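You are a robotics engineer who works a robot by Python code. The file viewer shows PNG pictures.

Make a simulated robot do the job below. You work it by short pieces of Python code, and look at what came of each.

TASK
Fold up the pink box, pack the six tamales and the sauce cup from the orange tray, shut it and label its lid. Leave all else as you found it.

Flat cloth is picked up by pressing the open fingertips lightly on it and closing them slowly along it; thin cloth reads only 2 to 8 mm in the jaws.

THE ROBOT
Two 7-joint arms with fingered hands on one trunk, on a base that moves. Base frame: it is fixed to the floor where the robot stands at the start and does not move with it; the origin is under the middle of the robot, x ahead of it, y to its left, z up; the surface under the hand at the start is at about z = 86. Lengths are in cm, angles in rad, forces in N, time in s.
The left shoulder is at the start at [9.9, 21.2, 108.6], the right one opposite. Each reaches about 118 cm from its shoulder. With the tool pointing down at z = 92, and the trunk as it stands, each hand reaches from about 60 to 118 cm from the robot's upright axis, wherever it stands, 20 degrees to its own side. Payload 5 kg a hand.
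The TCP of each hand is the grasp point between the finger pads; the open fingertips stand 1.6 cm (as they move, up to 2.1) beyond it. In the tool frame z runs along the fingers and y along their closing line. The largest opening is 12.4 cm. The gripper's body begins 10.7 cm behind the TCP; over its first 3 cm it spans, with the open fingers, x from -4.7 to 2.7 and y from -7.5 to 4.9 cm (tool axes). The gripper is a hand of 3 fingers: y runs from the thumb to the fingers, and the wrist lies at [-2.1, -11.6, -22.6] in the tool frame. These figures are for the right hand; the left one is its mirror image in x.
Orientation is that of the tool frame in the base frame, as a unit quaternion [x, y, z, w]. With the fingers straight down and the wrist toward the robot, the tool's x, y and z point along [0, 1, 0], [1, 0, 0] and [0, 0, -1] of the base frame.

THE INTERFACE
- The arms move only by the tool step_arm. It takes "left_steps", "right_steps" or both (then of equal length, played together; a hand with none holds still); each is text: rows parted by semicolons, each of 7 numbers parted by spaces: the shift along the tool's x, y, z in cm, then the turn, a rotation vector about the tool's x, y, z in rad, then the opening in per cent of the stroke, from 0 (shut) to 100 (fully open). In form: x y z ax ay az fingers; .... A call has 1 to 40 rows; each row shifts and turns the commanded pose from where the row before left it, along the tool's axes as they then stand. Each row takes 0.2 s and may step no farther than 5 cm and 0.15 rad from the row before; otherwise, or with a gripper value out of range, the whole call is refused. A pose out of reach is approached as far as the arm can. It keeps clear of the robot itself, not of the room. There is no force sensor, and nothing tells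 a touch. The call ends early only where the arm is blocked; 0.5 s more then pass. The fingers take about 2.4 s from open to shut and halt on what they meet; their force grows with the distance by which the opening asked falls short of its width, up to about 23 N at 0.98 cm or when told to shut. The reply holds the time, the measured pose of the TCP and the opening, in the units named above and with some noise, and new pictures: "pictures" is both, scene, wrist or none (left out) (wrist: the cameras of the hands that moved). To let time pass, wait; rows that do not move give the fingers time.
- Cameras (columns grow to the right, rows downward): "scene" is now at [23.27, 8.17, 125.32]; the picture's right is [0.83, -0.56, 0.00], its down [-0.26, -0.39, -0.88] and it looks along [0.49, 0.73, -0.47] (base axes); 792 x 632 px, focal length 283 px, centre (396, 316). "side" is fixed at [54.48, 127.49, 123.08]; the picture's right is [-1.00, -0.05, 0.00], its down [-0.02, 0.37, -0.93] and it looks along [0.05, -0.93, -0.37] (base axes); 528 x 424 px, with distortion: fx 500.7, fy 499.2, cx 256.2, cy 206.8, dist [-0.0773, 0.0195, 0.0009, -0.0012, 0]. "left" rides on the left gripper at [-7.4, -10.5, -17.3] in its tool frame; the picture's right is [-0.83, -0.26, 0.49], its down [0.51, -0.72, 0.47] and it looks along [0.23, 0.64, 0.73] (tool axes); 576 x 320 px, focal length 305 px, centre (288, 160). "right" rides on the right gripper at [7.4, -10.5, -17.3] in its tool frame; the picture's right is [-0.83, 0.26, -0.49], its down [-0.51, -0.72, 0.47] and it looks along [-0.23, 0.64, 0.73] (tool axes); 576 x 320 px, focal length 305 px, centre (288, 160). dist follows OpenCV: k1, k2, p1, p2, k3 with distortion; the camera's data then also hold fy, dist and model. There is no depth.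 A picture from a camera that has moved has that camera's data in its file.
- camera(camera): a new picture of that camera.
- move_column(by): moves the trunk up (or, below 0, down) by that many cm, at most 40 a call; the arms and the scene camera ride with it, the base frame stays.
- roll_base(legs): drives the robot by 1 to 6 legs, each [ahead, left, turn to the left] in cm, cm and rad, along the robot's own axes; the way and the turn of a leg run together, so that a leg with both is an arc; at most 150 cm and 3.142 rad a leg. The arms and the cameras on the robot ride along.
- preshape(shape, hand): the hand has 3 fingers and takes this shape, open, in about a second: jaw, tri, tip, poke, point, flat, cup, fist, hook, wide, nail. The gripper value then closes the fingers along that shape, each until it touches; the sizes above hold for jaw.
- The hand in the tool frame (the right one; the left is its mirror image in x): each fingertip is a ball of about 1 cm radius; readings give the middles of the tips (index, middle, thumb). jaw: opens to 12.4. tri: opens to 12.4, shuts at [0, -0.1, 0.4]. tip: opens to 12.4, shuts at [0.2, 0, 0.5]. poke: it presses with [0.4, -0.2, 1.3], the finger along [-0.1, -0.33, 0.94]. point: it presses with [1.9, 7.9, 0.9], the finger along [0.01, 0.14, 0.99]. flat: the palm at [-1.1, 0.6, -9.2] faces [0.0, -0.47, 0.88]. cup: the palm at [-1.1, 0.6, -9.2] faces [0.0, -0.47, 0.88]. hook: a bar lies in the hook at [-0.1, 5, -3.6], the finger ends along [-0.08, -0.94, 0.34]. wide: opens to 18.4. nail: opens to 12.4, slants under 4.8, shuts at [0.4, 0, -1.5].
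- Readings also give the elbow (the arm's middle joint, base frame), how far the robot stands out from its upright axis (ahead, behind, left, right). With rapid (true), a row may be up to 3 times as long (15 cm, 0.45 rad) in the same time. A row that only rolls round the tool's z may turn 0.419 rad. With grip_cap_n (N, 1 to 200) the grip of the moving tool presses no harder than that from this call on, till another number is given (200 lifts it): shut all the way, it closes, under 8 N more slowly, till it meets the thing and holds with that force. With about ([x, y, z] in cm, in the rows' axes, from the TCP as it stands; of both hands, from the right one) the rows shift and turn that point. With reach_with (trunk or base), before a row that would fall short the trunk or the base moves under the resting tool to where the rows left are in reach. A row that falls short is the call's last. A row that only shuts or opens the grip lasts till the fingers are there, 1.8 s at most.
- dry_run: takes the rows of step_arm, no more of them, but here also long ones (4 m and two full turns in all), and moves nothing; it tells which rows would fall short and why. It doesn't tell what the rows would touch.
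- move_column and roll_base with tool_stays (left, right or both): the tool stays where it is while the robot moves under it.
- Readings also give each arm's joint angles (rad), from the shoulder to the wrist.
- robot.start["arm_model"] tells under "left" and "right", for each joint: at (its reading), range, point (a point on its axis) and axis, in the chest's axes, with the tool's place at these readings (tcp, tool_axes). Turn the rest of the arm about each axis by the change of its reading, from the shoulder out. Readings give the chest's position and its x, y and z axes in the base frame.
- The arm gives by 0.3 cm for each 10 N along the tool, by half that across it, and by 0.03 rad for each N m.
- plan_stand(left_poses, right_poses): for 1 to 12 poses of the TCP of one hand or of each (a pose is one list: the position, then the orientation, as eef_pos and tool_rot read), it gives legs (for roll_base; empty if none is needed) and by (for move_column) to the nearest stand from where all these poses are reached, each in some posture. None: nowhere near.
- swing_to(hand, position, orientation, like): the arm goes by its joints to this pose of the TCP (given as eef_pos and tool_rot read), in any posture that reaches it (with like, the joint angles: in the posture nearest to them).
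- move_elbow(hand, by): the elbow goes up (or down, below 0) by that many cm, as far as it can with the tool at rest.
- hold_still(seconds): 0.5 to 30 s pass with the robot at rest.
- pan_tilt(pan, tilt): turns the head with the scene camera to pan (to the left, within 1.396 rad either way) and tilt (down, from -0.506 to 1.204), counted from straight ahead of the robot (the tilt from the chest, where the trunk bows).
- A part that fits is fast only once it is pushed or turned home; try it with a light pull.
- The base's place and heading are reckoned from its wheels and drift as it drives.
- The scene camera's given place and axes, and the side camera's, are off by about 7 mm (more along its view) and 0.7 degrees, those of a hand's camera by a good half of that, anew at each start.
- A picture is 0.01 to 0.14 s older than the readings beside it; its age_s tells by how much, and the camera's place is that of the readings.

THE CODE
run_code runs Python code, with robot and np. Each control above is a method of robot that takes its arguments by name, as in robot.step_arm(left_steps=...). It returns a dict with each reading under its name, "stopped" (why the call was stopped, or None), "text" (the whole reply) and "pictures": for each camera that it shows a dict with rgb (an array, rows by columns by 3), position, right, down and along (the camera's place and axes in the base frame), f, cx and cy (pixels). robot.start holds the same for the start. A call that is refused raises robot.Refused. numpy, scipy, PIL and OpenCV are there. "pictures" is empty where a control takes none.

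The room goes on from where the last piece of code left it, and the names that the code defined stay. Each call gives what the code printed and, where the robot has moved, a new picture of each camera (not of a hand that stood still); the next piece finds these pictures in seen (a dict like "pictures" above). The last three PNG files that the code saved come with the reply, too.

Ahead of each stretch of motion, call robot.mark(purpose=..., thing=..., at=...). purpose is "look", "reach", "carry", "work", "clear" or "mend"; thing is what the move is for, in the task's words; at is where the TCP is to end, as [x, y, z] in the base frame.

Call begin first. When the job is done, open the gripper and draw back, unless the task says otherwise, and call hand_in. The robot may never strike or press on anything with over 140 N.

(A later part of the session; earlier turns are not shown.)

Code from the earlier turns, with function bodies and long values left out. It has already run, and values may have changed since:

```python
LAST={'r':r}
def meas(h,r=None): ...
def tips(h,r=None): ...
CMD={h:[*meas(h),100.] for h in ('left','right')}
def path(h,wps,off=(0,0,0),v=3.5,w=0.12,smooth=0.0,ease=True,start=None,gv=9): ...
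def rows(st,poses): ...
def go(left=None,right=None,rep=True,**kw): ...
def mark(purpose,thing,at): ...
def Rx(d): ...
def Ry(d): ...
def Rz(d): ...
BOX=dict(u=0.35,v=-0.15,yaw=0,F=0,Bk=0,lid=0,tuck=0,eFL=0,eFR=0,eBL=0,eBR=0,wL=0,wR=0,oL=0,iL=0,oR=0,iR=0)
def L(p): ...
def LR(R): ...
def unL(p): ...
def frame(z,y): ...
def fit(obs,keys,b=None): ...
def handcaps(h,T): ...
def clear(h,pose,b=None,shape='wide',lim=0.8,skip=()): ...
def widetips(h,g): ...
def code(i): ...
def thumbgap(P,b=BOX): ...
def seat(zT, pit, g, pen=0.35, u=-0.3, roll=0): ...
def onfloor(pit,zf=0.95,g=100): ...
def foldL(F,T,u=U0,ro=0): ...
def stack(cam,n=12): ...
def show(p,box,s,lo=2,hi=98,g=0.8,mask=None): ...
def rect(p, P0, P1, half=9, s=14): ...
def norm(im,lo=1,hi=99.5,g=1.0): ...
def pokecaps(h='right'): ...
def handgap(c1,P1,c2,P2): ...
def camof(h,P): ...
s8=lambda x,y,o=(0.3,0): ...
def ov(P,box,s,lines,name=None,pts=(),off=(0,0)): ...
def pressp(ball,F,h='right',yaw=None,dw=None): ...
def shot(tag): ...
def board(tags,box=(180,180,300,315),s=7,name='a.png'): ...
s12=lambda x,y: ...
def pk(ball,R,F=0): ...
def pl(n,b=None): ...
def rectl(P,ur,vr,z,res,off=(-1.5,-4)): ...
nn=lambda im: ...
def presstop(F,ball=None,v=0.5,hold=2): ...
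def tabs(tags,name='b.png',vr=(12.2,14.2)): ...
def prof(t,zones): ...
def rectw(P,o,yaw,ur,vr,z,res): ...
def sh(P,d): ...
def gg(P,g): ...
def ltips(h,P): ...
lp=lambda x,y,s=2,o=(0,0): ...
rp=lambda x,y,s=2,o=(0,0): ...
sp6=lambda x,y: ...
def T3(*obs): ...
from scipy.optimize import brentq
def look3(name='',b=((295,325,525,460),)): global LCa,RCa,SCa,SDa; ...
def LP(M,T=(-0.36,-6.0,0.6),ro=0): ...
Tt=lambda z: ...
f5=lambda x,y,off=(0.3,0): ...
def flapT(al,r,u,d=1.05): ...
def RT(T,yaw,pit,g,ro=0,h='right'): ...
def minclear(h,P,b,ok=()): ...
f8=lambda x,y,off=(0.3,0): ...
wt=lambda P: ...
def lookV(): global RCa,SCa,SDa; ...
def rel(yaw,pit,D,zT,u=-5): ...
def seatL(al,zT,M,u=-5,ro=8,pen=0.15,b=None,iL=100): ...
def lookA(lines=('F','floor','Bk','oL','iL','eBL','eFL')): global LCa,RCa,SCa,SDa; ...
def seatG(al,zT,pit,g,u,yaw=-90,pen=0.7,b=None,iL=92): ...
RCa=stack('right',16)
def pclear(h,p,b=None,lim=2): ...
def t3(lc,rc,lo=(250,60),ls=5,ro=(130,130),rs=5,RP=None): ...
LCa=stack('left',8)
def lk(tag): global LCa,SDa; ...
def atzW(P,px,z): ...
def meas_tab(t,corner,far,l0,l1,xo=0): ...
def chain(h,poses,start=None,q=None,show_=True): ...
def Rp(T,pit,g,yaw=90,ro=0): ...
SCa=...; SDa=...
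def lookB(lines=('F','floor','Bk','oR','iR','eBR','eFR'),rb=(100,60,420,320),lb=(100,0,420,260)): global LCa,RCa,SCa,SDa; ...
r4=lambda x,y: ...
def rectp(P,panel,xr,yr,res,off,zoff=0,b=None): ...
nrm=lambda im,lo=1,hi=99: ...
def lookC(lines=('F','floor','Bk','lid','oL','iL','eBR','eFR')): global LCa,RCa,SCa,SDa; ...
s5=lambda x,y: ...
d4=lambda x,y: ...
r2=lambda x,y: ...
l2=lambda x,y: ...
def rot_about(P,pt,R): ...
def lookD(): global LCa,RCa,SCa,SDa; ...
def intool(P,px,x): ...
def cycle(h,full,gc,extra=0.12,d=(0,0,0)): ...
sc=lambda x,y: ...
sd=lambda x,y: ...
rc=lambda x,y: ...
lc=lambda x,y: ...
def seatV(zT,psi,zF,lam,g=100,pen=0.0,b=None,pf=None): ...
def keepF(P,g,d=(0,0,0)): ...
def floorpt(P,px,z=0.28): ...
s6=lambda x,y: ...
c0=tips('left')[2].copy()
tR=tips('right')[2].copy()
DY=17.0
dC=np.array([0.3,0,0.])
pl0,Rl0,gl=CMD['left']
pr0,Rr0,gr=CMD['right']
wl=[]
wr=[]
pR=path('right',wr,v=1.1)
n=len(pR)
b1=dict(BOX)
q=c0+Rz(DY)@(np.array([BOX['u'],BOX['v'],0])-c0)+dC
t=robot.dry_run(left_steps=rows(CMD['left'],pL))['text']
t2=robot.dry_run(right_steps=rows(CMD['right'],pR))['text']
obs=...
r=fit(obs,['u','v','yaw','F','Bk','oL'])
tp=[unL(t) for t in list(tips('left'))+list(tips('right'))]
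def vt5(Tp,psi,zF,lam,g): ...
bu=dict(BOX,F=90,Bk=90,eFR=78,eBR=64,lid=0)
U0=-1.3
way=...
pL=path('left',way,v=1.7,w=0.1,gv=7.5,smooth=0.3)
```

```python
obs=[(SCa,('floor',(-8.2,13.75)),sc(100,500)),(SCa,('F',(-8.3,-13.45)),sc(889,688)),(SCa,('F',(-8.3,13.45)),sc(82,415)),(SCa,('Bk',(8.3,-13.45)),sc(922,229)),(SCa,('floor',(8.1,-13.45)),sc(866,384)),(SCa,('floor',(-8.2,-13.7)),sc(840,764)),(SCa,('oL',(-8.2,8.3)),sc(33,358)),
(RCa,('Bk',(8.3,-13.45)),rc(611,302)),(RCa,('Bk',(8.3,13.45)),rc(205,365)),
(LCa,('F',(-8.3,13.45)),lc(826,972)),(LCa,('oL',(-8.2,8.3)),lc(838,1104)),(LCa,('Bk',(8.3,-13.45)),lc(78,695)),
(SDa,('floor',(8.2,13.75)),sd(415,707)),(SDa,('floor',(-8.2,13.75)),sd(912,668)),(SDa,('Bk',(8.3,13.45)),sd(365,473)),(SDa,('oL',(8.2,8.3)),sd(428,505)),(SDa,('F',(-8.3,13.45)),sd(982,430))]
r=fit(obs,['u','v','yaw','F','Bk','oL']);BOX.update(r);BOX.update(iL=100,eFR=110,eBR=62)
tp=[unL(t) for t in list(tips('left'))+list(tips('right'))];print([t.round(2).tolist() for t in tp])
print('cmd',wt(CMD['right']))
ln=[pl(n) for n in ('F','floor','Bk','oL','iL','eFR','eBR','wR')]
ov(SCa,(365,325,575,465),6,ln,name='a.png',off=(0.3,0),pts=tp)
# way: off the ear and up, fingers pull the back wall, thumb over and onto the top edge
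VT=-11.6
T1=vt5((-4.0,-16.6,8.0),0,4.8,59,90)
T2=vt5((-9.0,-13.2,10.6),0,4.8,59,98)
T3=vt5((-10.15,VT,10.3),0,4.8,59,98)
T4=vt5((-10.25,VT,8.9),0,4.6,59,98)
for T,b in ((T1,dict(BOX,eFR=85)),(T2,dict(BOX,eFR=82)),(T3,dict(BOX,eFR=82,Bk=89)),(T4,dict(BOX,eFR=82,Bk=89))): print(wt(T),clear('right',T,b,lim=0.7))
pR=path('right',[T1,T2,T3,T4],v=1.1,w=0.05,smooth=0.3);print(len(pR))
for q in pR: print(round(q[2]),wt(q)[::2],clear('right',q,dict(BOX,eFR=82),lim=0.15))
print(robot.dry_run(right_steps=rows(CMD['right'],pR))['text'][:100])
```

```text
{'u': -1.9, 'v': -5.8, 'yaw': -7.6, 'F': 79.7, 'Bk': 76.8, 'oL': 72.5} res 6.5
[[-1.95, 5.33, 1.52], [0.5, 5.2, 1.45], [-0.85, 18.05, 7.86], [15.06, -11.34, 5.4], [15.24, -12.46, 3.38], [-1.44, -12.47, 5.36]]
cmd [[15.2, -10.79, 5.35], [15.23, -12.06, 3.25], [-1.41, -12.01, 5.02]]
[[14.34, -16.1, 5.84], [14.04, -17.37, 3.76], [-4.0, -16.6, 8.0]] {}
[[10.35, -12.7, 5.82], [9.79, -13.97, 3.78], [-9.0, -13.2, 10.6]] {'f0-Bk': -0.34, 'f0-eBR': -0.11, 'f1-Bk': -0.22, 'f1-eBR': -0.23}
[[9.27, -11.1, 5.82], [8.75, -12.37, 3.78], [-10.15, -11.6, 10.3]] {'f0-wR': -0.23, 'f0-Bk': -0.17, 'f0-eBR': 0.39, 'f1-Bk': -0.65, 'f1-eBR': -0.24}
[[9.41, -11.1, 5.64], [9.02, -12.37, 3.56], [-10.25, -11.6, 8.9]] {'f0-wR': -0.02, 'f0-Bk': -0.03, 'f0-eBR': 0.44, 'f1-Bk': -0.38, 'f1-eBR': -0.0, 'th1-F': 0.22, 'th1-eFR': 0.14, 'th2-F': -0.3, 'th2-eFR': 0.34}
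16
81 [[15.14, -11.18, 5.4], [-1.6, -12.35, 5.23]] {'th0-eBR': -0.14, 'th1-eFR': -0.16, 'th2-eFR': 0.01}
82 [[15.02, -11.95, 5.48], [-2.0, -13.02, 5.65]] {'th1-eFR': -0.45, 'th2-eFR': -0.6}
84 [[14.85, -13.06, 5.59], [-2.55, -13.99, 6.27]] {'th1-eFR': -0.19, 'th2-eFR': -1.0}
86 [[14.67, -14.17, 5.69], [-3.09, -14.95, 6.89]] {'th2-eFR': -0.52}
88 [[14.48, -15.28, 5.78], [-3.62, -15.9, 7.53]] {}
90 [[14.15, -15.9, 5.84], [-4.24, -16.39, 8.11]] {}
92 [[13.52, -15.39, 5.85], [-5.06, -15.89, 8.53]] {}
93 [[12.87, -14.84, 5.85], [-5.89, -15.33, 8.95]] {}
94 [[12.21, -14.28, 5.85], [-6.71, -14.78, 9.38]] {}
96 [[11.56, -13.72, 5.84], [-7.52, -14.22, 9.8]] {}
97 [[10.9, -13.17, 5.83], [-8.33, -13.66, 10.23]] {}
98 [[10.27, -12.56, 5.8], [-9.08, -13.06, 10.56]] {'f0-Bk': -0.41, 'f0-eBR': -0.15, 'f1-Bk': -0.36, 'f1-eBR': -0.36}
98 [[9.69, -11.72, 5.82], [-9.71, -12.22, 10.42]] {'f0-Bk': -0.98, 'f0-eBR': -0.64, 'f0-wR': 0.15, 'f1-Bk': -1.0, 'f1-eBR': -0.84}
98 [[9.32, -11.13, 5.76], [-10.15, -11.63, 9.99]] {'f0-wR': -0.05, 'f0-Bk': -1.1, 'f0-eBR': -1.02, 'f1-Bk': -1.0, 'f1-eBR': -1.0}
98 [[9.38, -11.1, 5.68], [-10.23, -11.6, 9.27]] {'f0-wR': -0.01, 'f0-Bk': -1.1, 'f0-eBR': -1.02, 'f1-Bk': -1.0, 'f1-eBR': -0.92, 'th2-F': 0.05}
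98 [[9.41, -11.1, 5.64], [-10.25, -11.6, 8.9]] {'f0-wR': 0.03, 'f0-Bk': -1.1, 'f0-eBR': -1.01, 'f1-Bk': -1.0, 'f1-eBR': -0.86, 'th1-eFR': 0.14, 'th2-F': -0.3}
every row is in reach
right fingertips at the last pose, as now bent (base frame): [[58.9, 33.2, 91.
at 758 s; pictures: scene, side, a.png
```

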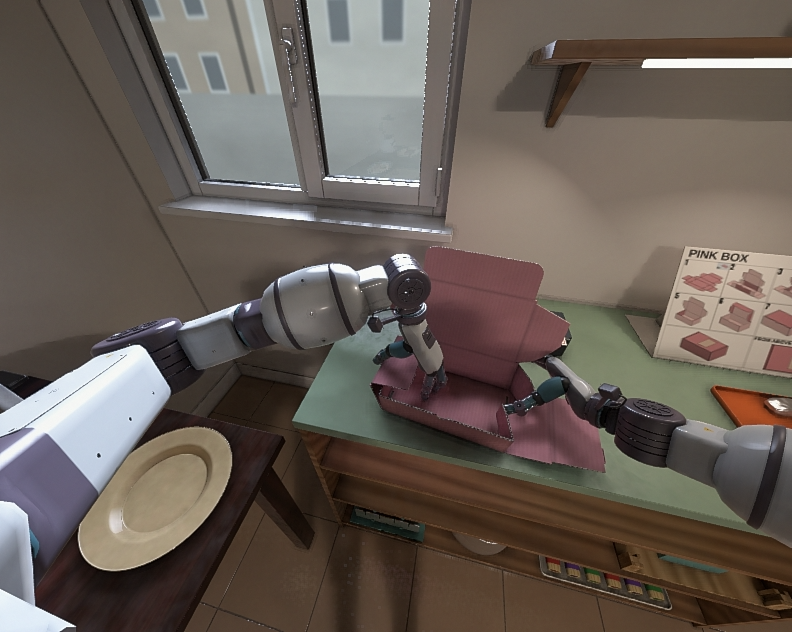

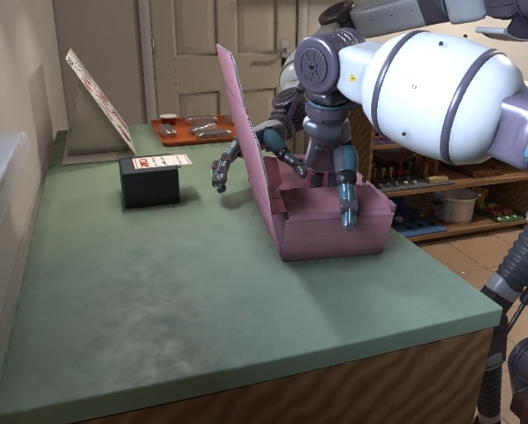

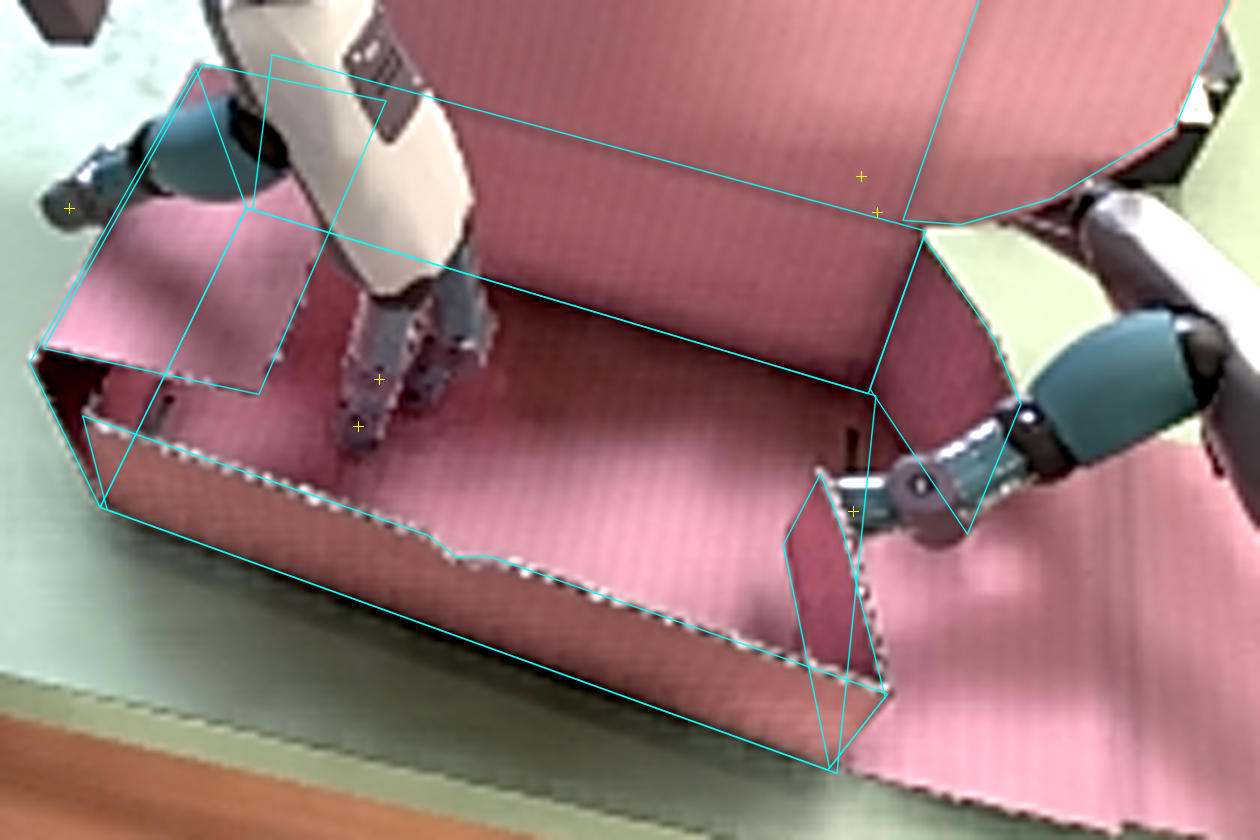

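```python
T1=vt5((-3.6,-16.0,8.2),0,4.6,59,90)
T2=vt5((-7.8,-12.2,10.5),0,4.5,59,99)
T3=vt5((-10.15,VT,10.1),0,4.5,59,99)
T4=vt5((-10.45,VT,8.45),0,4.4,59,99)
print([wt(T) for T in (T2,T3,T4)])
pR=path('right',[T1,T2],v=1.6,w=0.06,smooth=0.4)
pR=pR[:-1]+path('right',[T3,T4],v=0.8,w=0.03,smooth=0.2,start=pR[-2],ease=False)
W6=sh(CMD['left'],(0,0,-0.2))
mark('mend','front and back walls of the pink box',T4[0])
go(right=pR+[pR[-1]],left=path('left',[W6],v=0.2))
BOX.update(Bk=89,eFR=82)
lookD()
```

```text
[[[11.68, -11.7, 5.52], [11.12, -12.97, 3.48], [-7.8, -12.2, 10.5]], [[9.43, -11.1, 5.52], [8.91, -12.37, 3.48], [-10.15, -11.6, 10.1]], [[9.43, -11.1, 5.44], [9.07, -12.37, 3.36], [-10.45, -11.6, 8.45]]]
left tcp [-1.39  5.72  4.87] err [ 0.03 -0.43  1.02] rot err [-2.13 -0.04 -0.19] w 11.29 elbow [-23.  43.  23.] q [ 1.41  0.68 -1.13  1.89  1.31 -1.59 -0.65]
   tips [[-3.27, -0.28, 1.52], [-0.88, -0.65, 1.5], [-0.42, 11.86, 7.51]]
right tcp [ -4.04 -16.46   6.  ] err [-0.1  -0.75  0.32] rot err [-0.16  0.31 -0.72] w 18.26 elbow [-37. -70.  37.] q [ 1.73  1.18 -1.92  2.19  0.11 -0.33  2.57]
   tips [[5.82, -19.0, 5.61], [5.39, -20.1, 3.67], [-14.11, -16.49, 9.09]]
L [[-2.07, 5.31, 1.52], [0.35, 5.26, 1.5], [-0.84, 17.72, 7.51]] R [[9.4, -12.05, 5.61], [9.12, -13.2, 3.67], [-10.69, -12.19, 9.09]] 11.29 18.26
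[[-0.91, 7.05, 0.4], [1.51, 7.05, 0.44], [-0.01, -6.75, 0.23]] [[0.76, 10.01, -1.73], [-1.51, 10.12, -1.7], [0.2, -10.37, -1.86]]
at 763 s; pictures: scene, right, side, a.png, b.png, c.png
```

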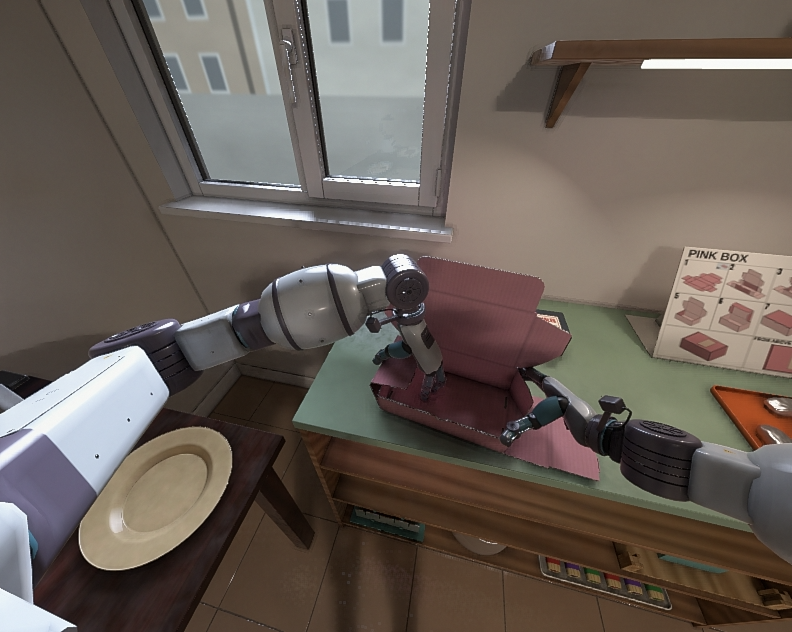

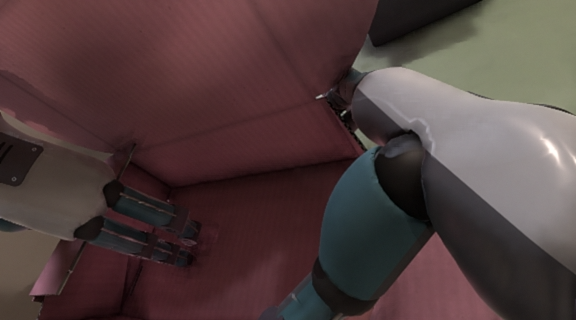

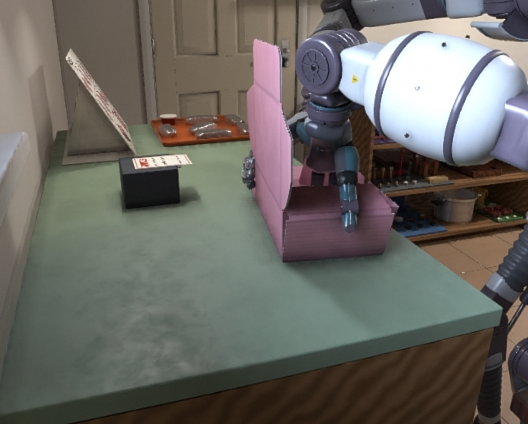

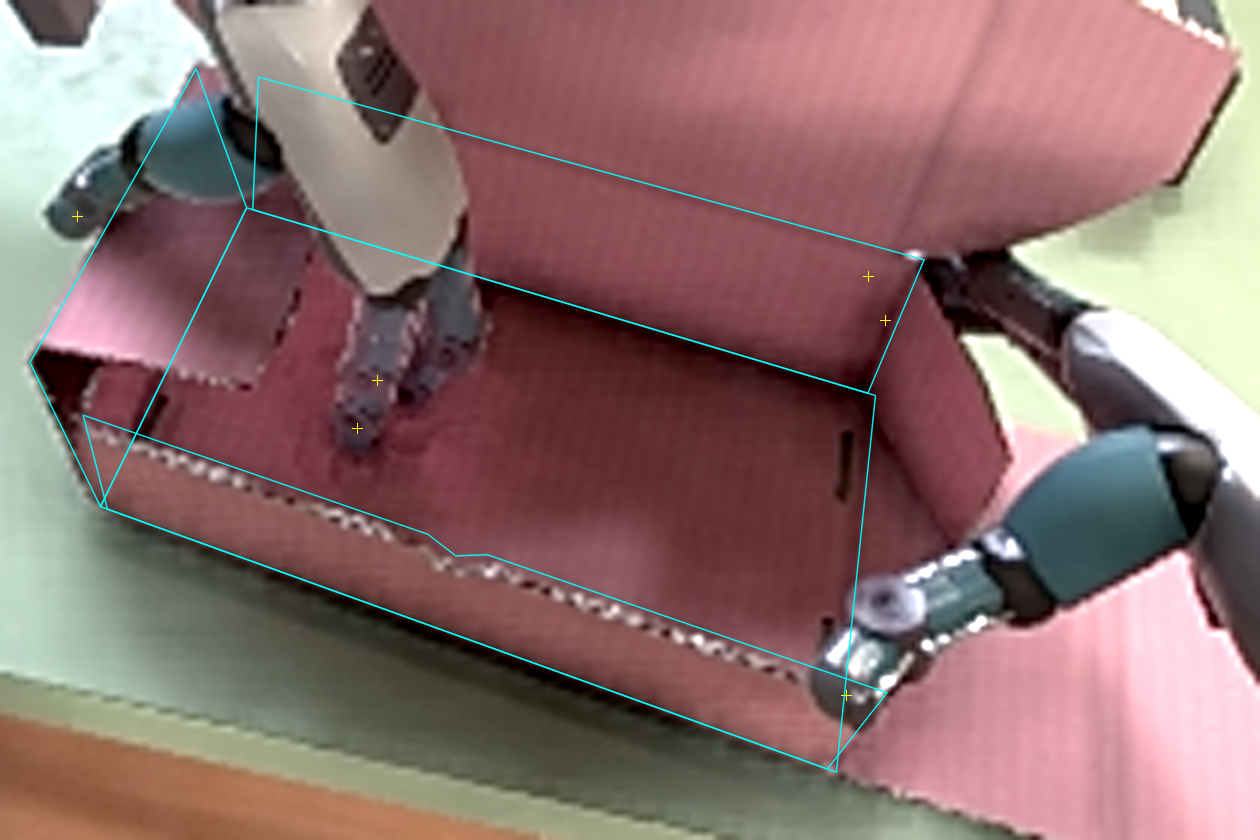

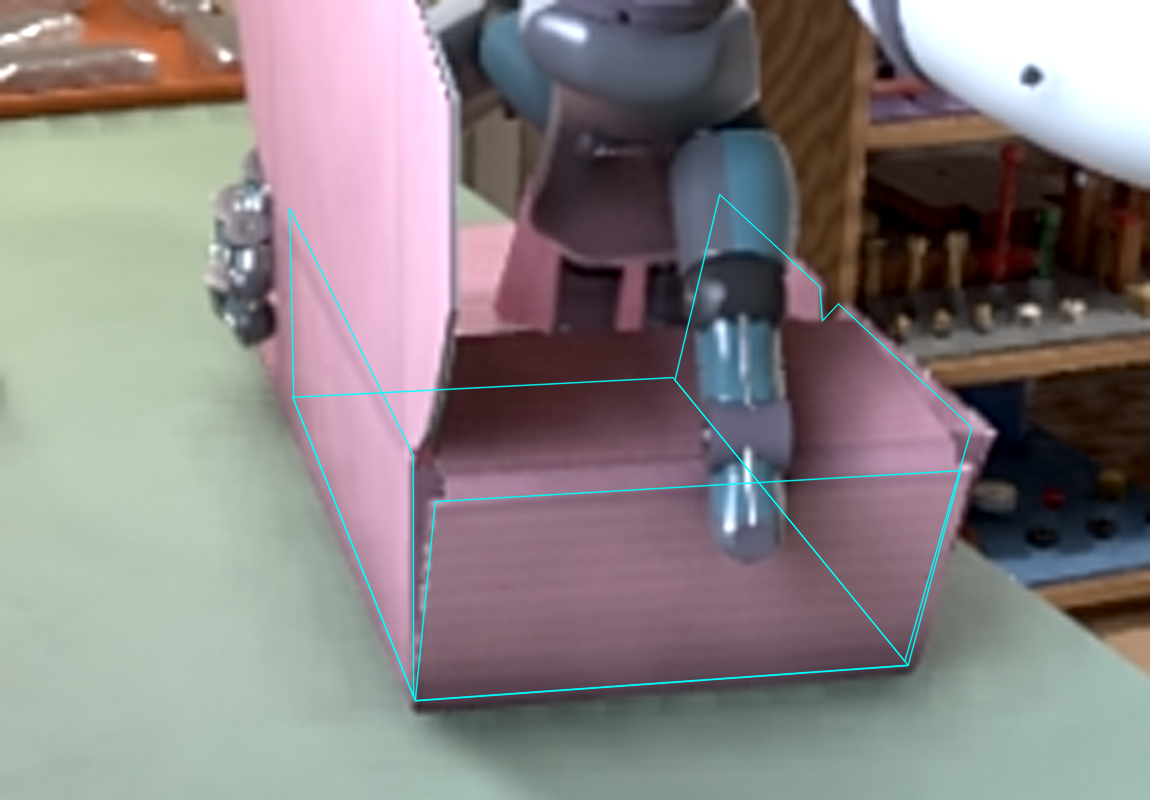

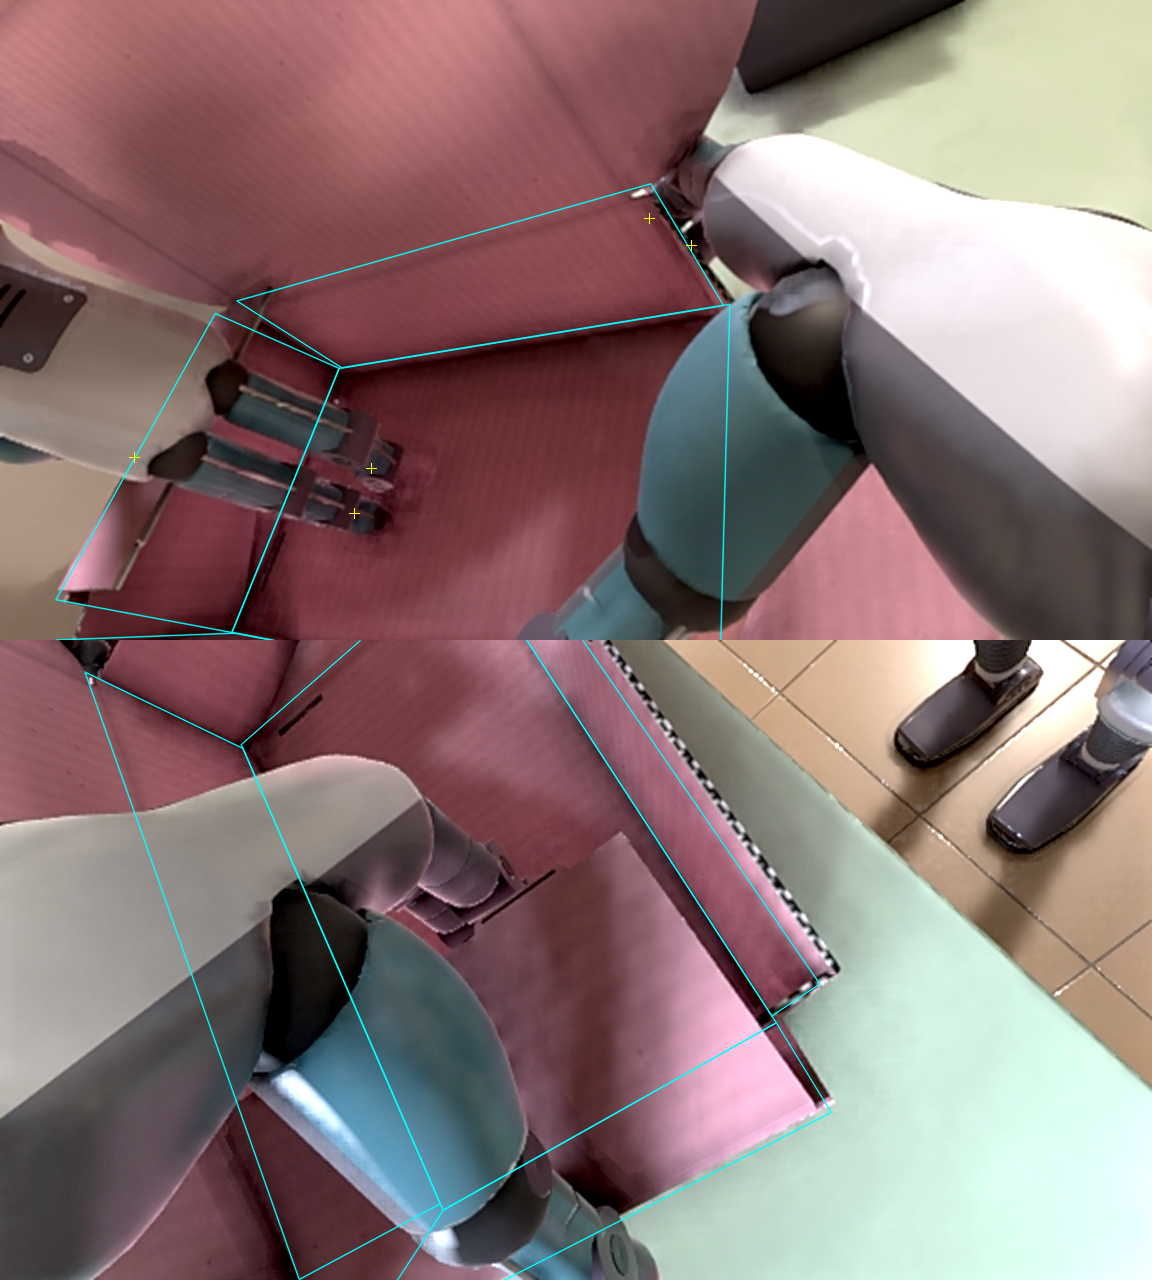

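```python
def topV(g,uF=9.1,zT=8.3,vT=VT,zF=4.4):
    uT=brentq(lambda u:np.mean([t[0] for t in wt(vt5((u,vT,zT),0,zF,59,g))[:2]])-uF,-13,-4);return vt5((uT,vT,zT),0,zF,59,g)
gs=[97.5,96,94,92,90,88.5,87.5]
pR=[topV(g_,9.25-0.2*(99-g_)/11.5,8.45-0.2*min(1,(99-g_)/3)) for g_ in gs];print(wt(pR[-1]))
mark('mend','front and back walls of the pink box',pR[-1][0])
go(right=pR+[pR[-1]])
BOX.update(F=88)
lookD()
```

```text
[[9.24, -11.1, 5.44], [8.86, -12.37, 3.36], [-8.55, -11.6, 8.25]]
right tcp [ -2.94 -17.35   6.6 ] err [ 0.18 -0.55  0.45] rot err [ 0.39  0.55 -0.5 ] w 15.72 elbow [-37. -70.  37.] q [ 1.78  1.19 -1.96  2.17  0.17 -0.28  2.54]
   tips [[5.45, -18.66, 5.78], [5.37, -19.96, 3.84], [-10.68, -16.23, 9.12]]
L [[-2.0, 5.41, 1.35], [0.45, 5.35, 1.28], [-0.84, 17.77, 7.39]] R [[9.0, -11.76, 5.78], [9.09, -13.06, 3.84], [-7.31, -11.47, 9.12]] 11.22 15.72
[[-0.91, 7.05, 0.4], [1.54, 7.08, 0.48], [-0.07, -6.72, 0.17]] [[0.75, 8.48, -0.59], [-1.53, 8.98, -0.75], [0.75, -8.17, -0.4]]
at 766 s; pictures: scene, right, left, side, a.png, b.png, c.png
```

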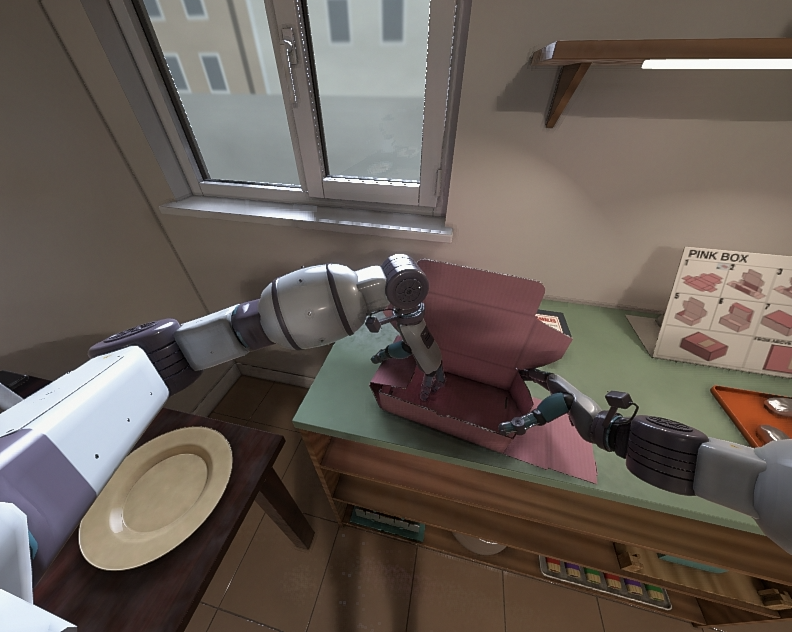

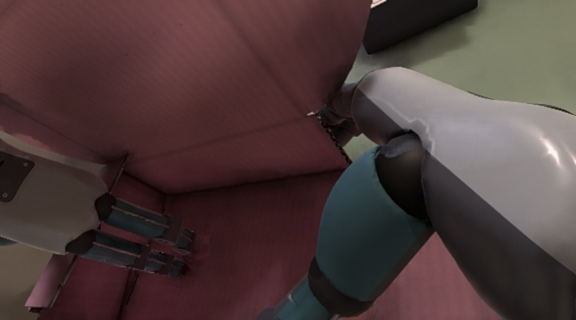

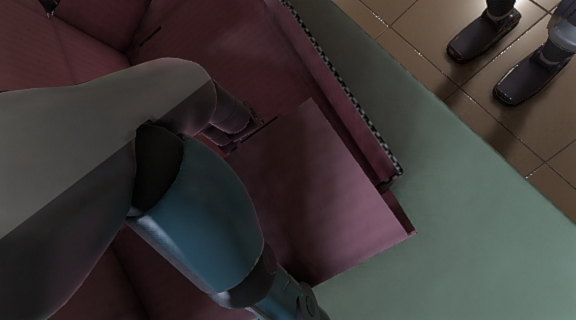

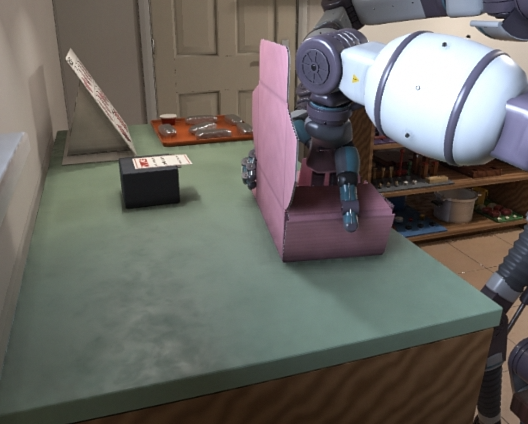

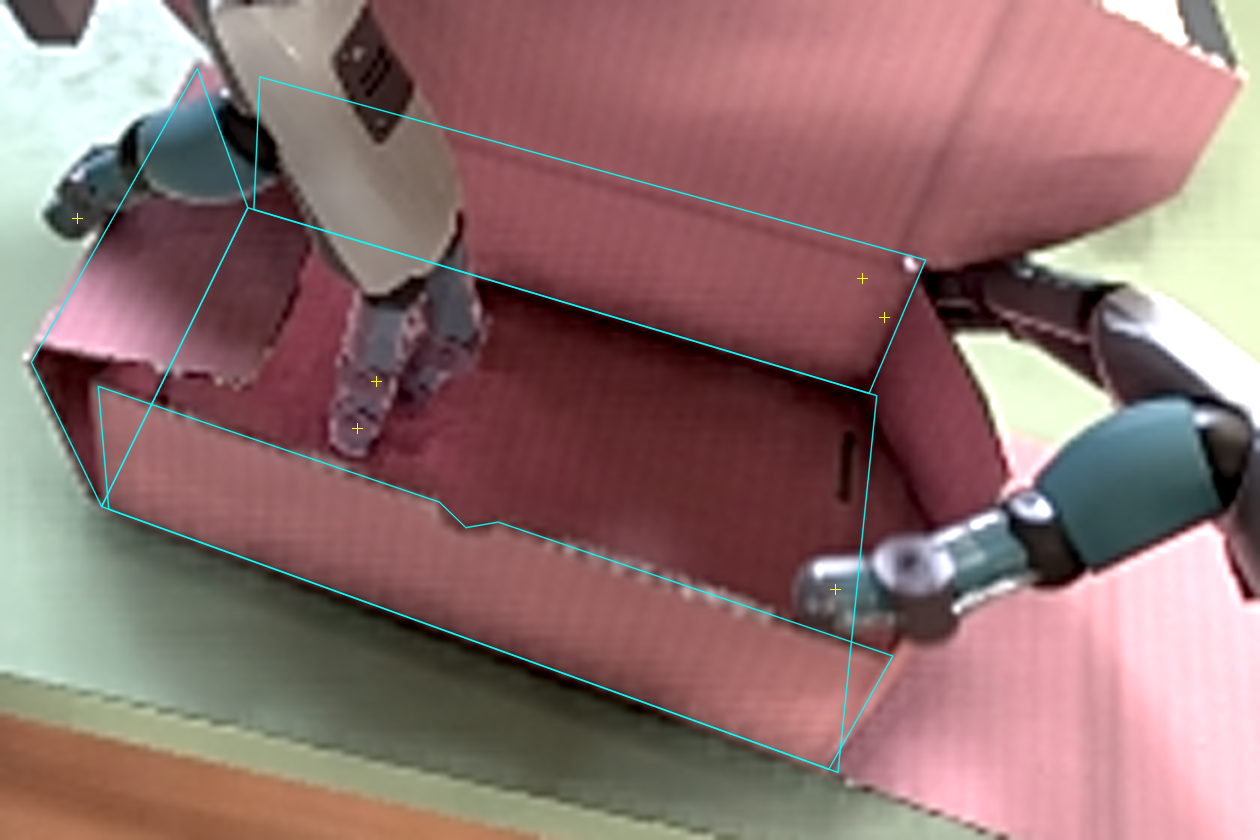

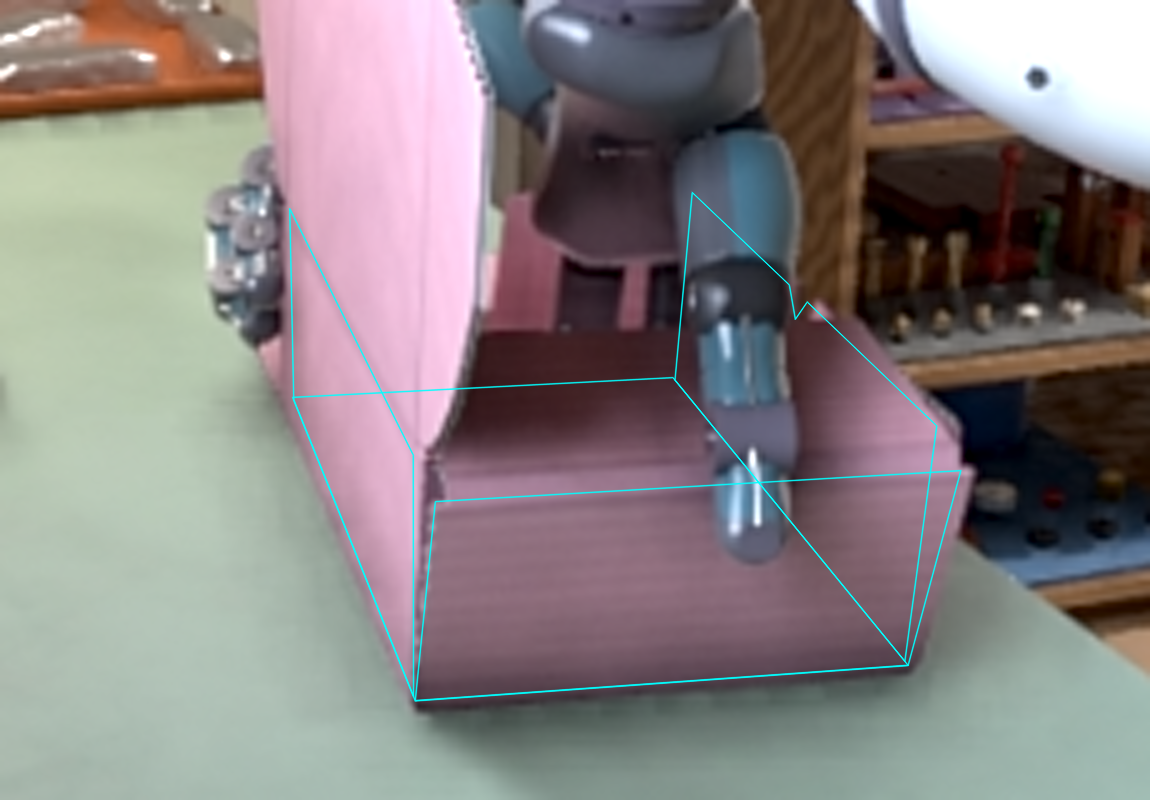

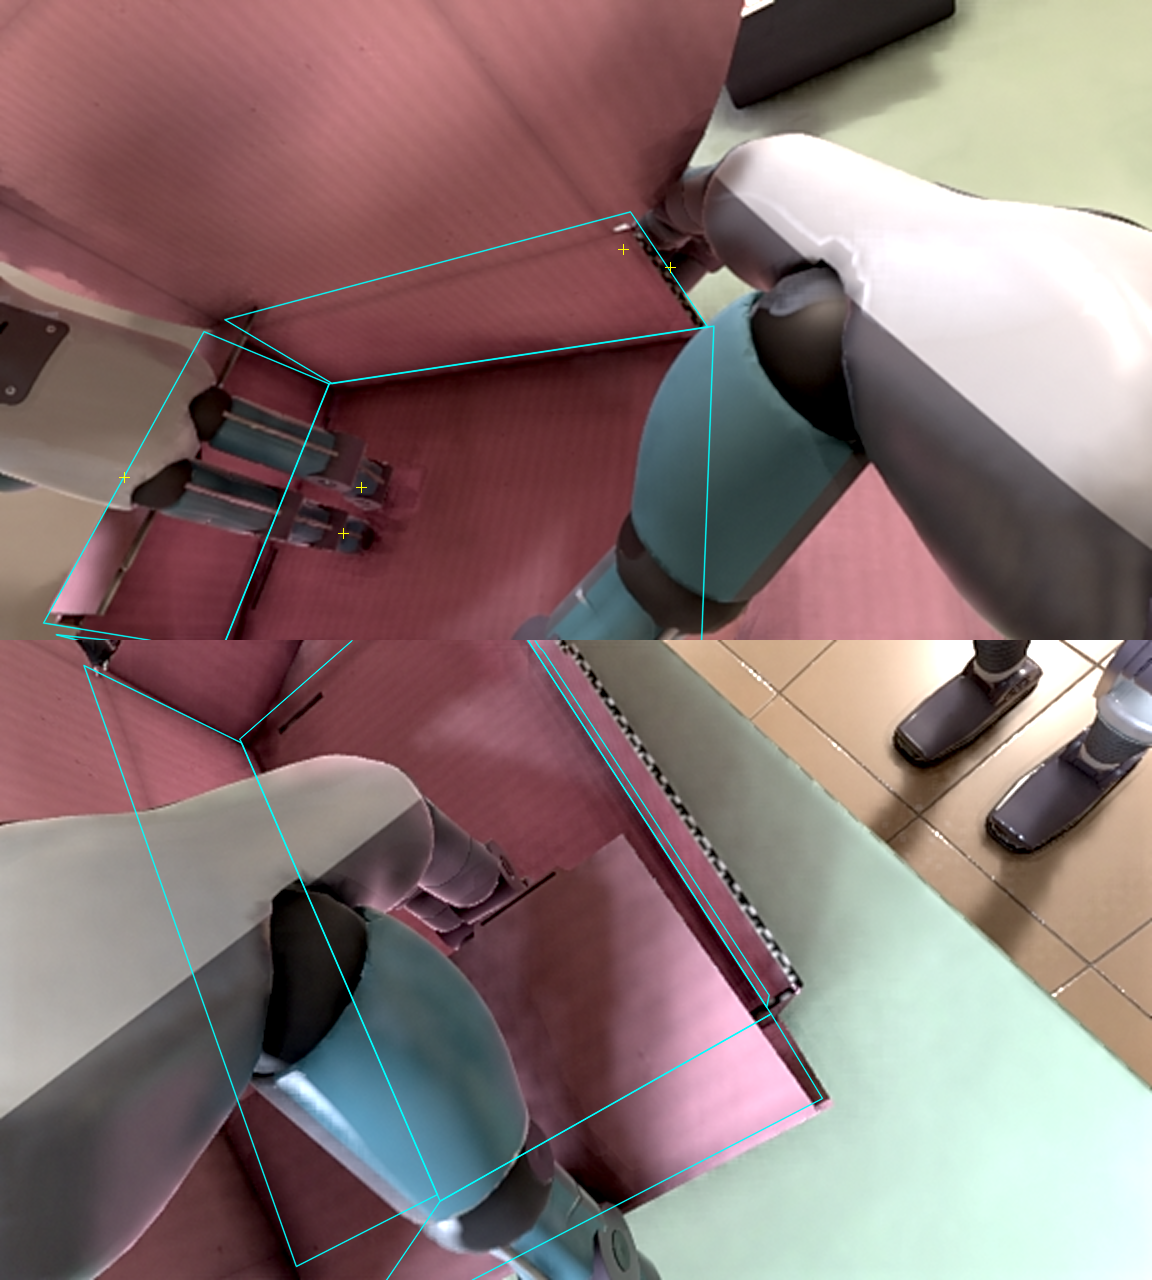

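```python
S=stack('scene',24)
BOX.update(F=84.5,Bk=91.5,u=-1.95)
tp=[unL(t) for t in tips('right')]
ov(S,(480,395,560,460),14,[],name='a.png',off=(0.3,0))
ov(S,(480,395,560,460),14,[pl('F'),pl('eFR'),pl('floor')],name='b.png',off=(0.3,0),pts=tp)
p,R=meas('right');T=np.array(LAST['r']['right_fingertips'])
for a,c,r_,n in handcaps('right',T):
    if n.startswith('th'): print(n,unL(p+R@a).round(2),unL(p+R@c).round(2),r_)
print(LAST['r']['right_fingertips'],wt(CMD['right']))
```

```text
th0 [ -2.06 -19.77  13.01] [ -5.48 -16.13  11.54] 1.7
th1 [ -5.48 -16.13  11.54] [ -6.26 -13.23   9.96] 1.2
th2 [ -6.26 -13.23   9.96] [ -7.28 -11.47   9.12] 1.0
[[0.75, 8.48, -0.59], [-1.53, 8.98, -0.75], [0.75, -8.17, -0.4]] [[9.27, -11.1, 5.44], [8.89, -12.37, 3.36], [-8.52, -11.6, 8.25]]
at 766 s; pictures: a.png, b.png
```

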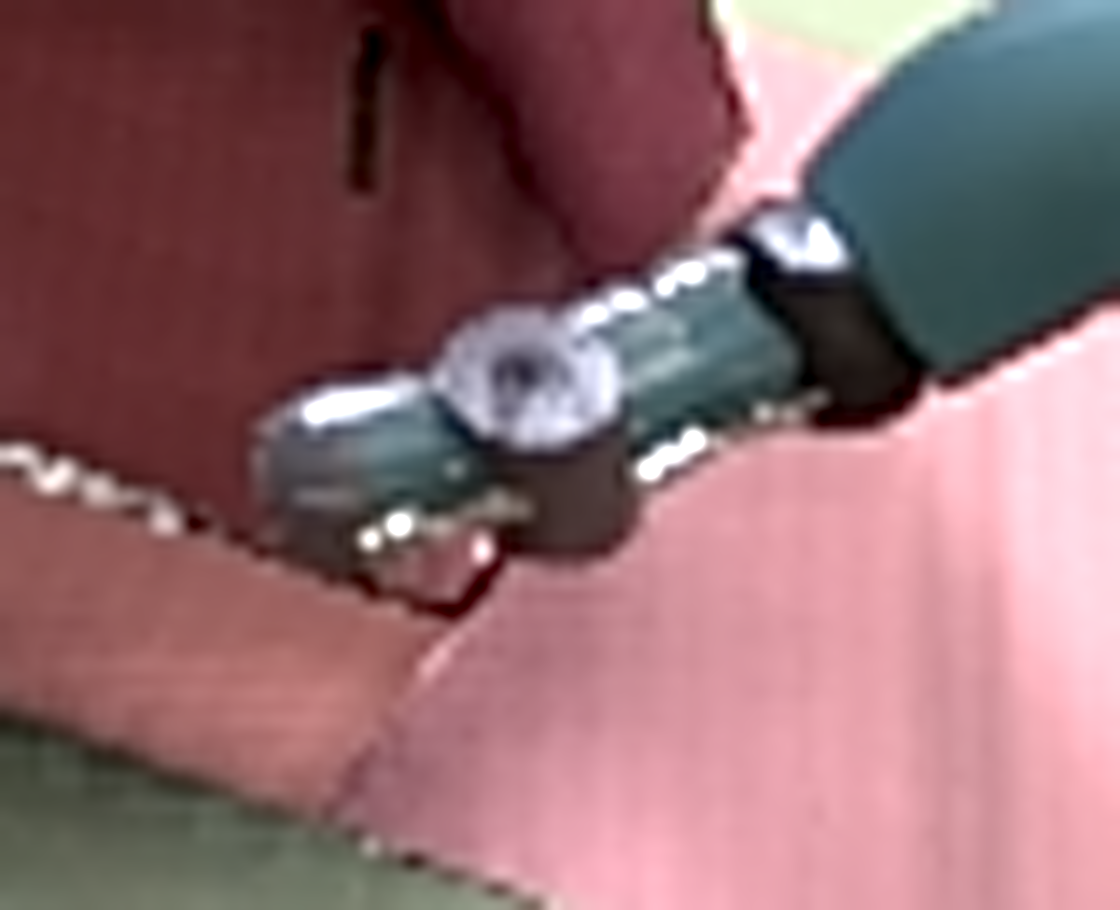

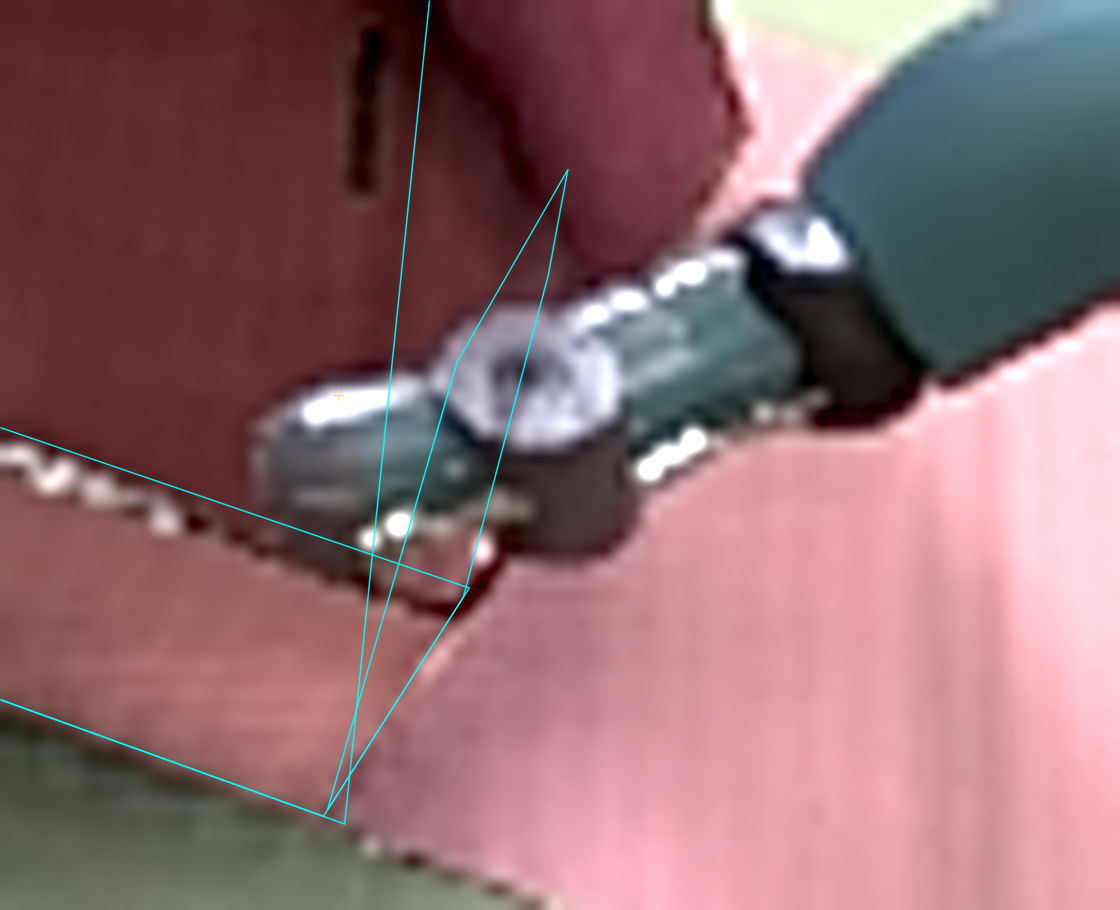

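```python
BOX.update(F=80,Bk=89.5,eFR=62,u=-1.95)
def cornV(g,psi,zT,uF=9.2,vF=-11.3,zF=4.5):
    V=vt5((-10,-13,zT),psi,zF,59,g);T=np.array(wt(V));return sh(V,(uF-T[:2,0].mean(),vF-T[0,1],0))
C1=cornV(89,0,10.1,9.15,-11.1);C2=cornV(100,3,9.9,9.2,-11.1);C3=cornV(100,9,8.2,9.2,-11.2);C4=cornV(100,8.5,5.8,9.2,-11.2);C5=cornV(100,5.5,5.5,9.25,-11.2)
for C in (C1,C2,C3,C4,C5): print(wt(C),clear('right',C,lim=0.3))
pR=path('right',[C1,C2,C3,C4,C5],v=1.3,w=0.055,gv=4,smooth=0.25);print(len(pR))
P0=C5;gs=[98,96,94,92,90,88.5]
pR2=[keepF(P0,g_,np.array([-0.1,0.65,-0.2])*(100-g_)/13) for g_ in gs];print(wt(pR2[-1]))
mark('mend','front and back walls of the pink box',pR2[-1][0])
go(right=pR+pR2+[pR2[-1]])
BOX.update(F=86)
lookD()
```

```text
[[9.44, -11.1, 5.51], [8.86, -12.37, 3.49], [-8.26, -11.6, 10.1]] {'f0-wR': 0.02, 'f0-Bk': 0.05, 'f1-Bk': -0.51, 'f1-eBR': -0.05}
[[9.42, -11.1, 5.52], [8.99, -12.39, 3.48], [-10.34, -12.63, 9.9]] {'f0-wR': -0.03, 'f0-Bk': 0.03, 'f1-Bk': -0.38, 'f1-eBR': 0.06}
[[9.26, -11.2, 5.54], [9.14, -12.5, 3.46], [-10.53, -14.84, 8.2]] {'f0-wR': 0.23, 'f0-Bk': -0.12, 'f1-Bk': -0.23, 'f1-eBR': 0.21}
[[9.14, -11.2, 5.55], [9.26, -12.46, 3.45], [-10.86, -14.69, 5.8]] {'f0-Bk': -0.25, 'f1-Bk': -0.11, 'f1-eBR': 0.28}
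[[9.21, -11.2, 5.55], [9.29, -12.47, 3.45], [-10.94, -13.64, 5.5]] {'f0-Bk': -0.18, 'f0-eBR': 0.26, 'f1-Bk': -0.08, 'f1-eBR': 0.26, 'th1-F': 0.07, 'th1-eFR': -0.26, 'th2-F': -0.02, 'th2-eFR': -0.09}
13
[[9.12, -10.63, 5.38], [9.21, -11.89, 3.27], [-8.94, -12.86, 5.25]]
right tcp [ -3.52 -17.51   4.66] err [-0.15 -0.4   0.08] rot err [ 0.   -0.11  0.14] w 17.66 elbow [-40. -70.  32.] q [ 1.44  1.21 -1.64  2.12 -0.01 -0.18  2.42]
   tips [[5.97, -18.7, 5.82], [6.11, -19.91, 3.93], [-13.33, -18.57, 5.67]]
L [[-1.98, 5.43, 1.38], [0.47, 5.37, 1.31], [-0.85, 17.87, 7.37]] R [[9.55, -11.74, 5.82], [9.85, -12.91, 3.93], [-9.6, -14.14, 5.67]] 11.18 17.66
[[-0.91, 7.05, 0.4], [1.54, 7.08, 0.48], [-0.11, -6.78, 0.22]] [[0.8, 9.49, -1.5], [-1.43, 9.73, -1.56], [-0.11, -9.79, -1.55]]
at 771 s; pictures: scene, right, left, side, a.png, b.png, c.png
```

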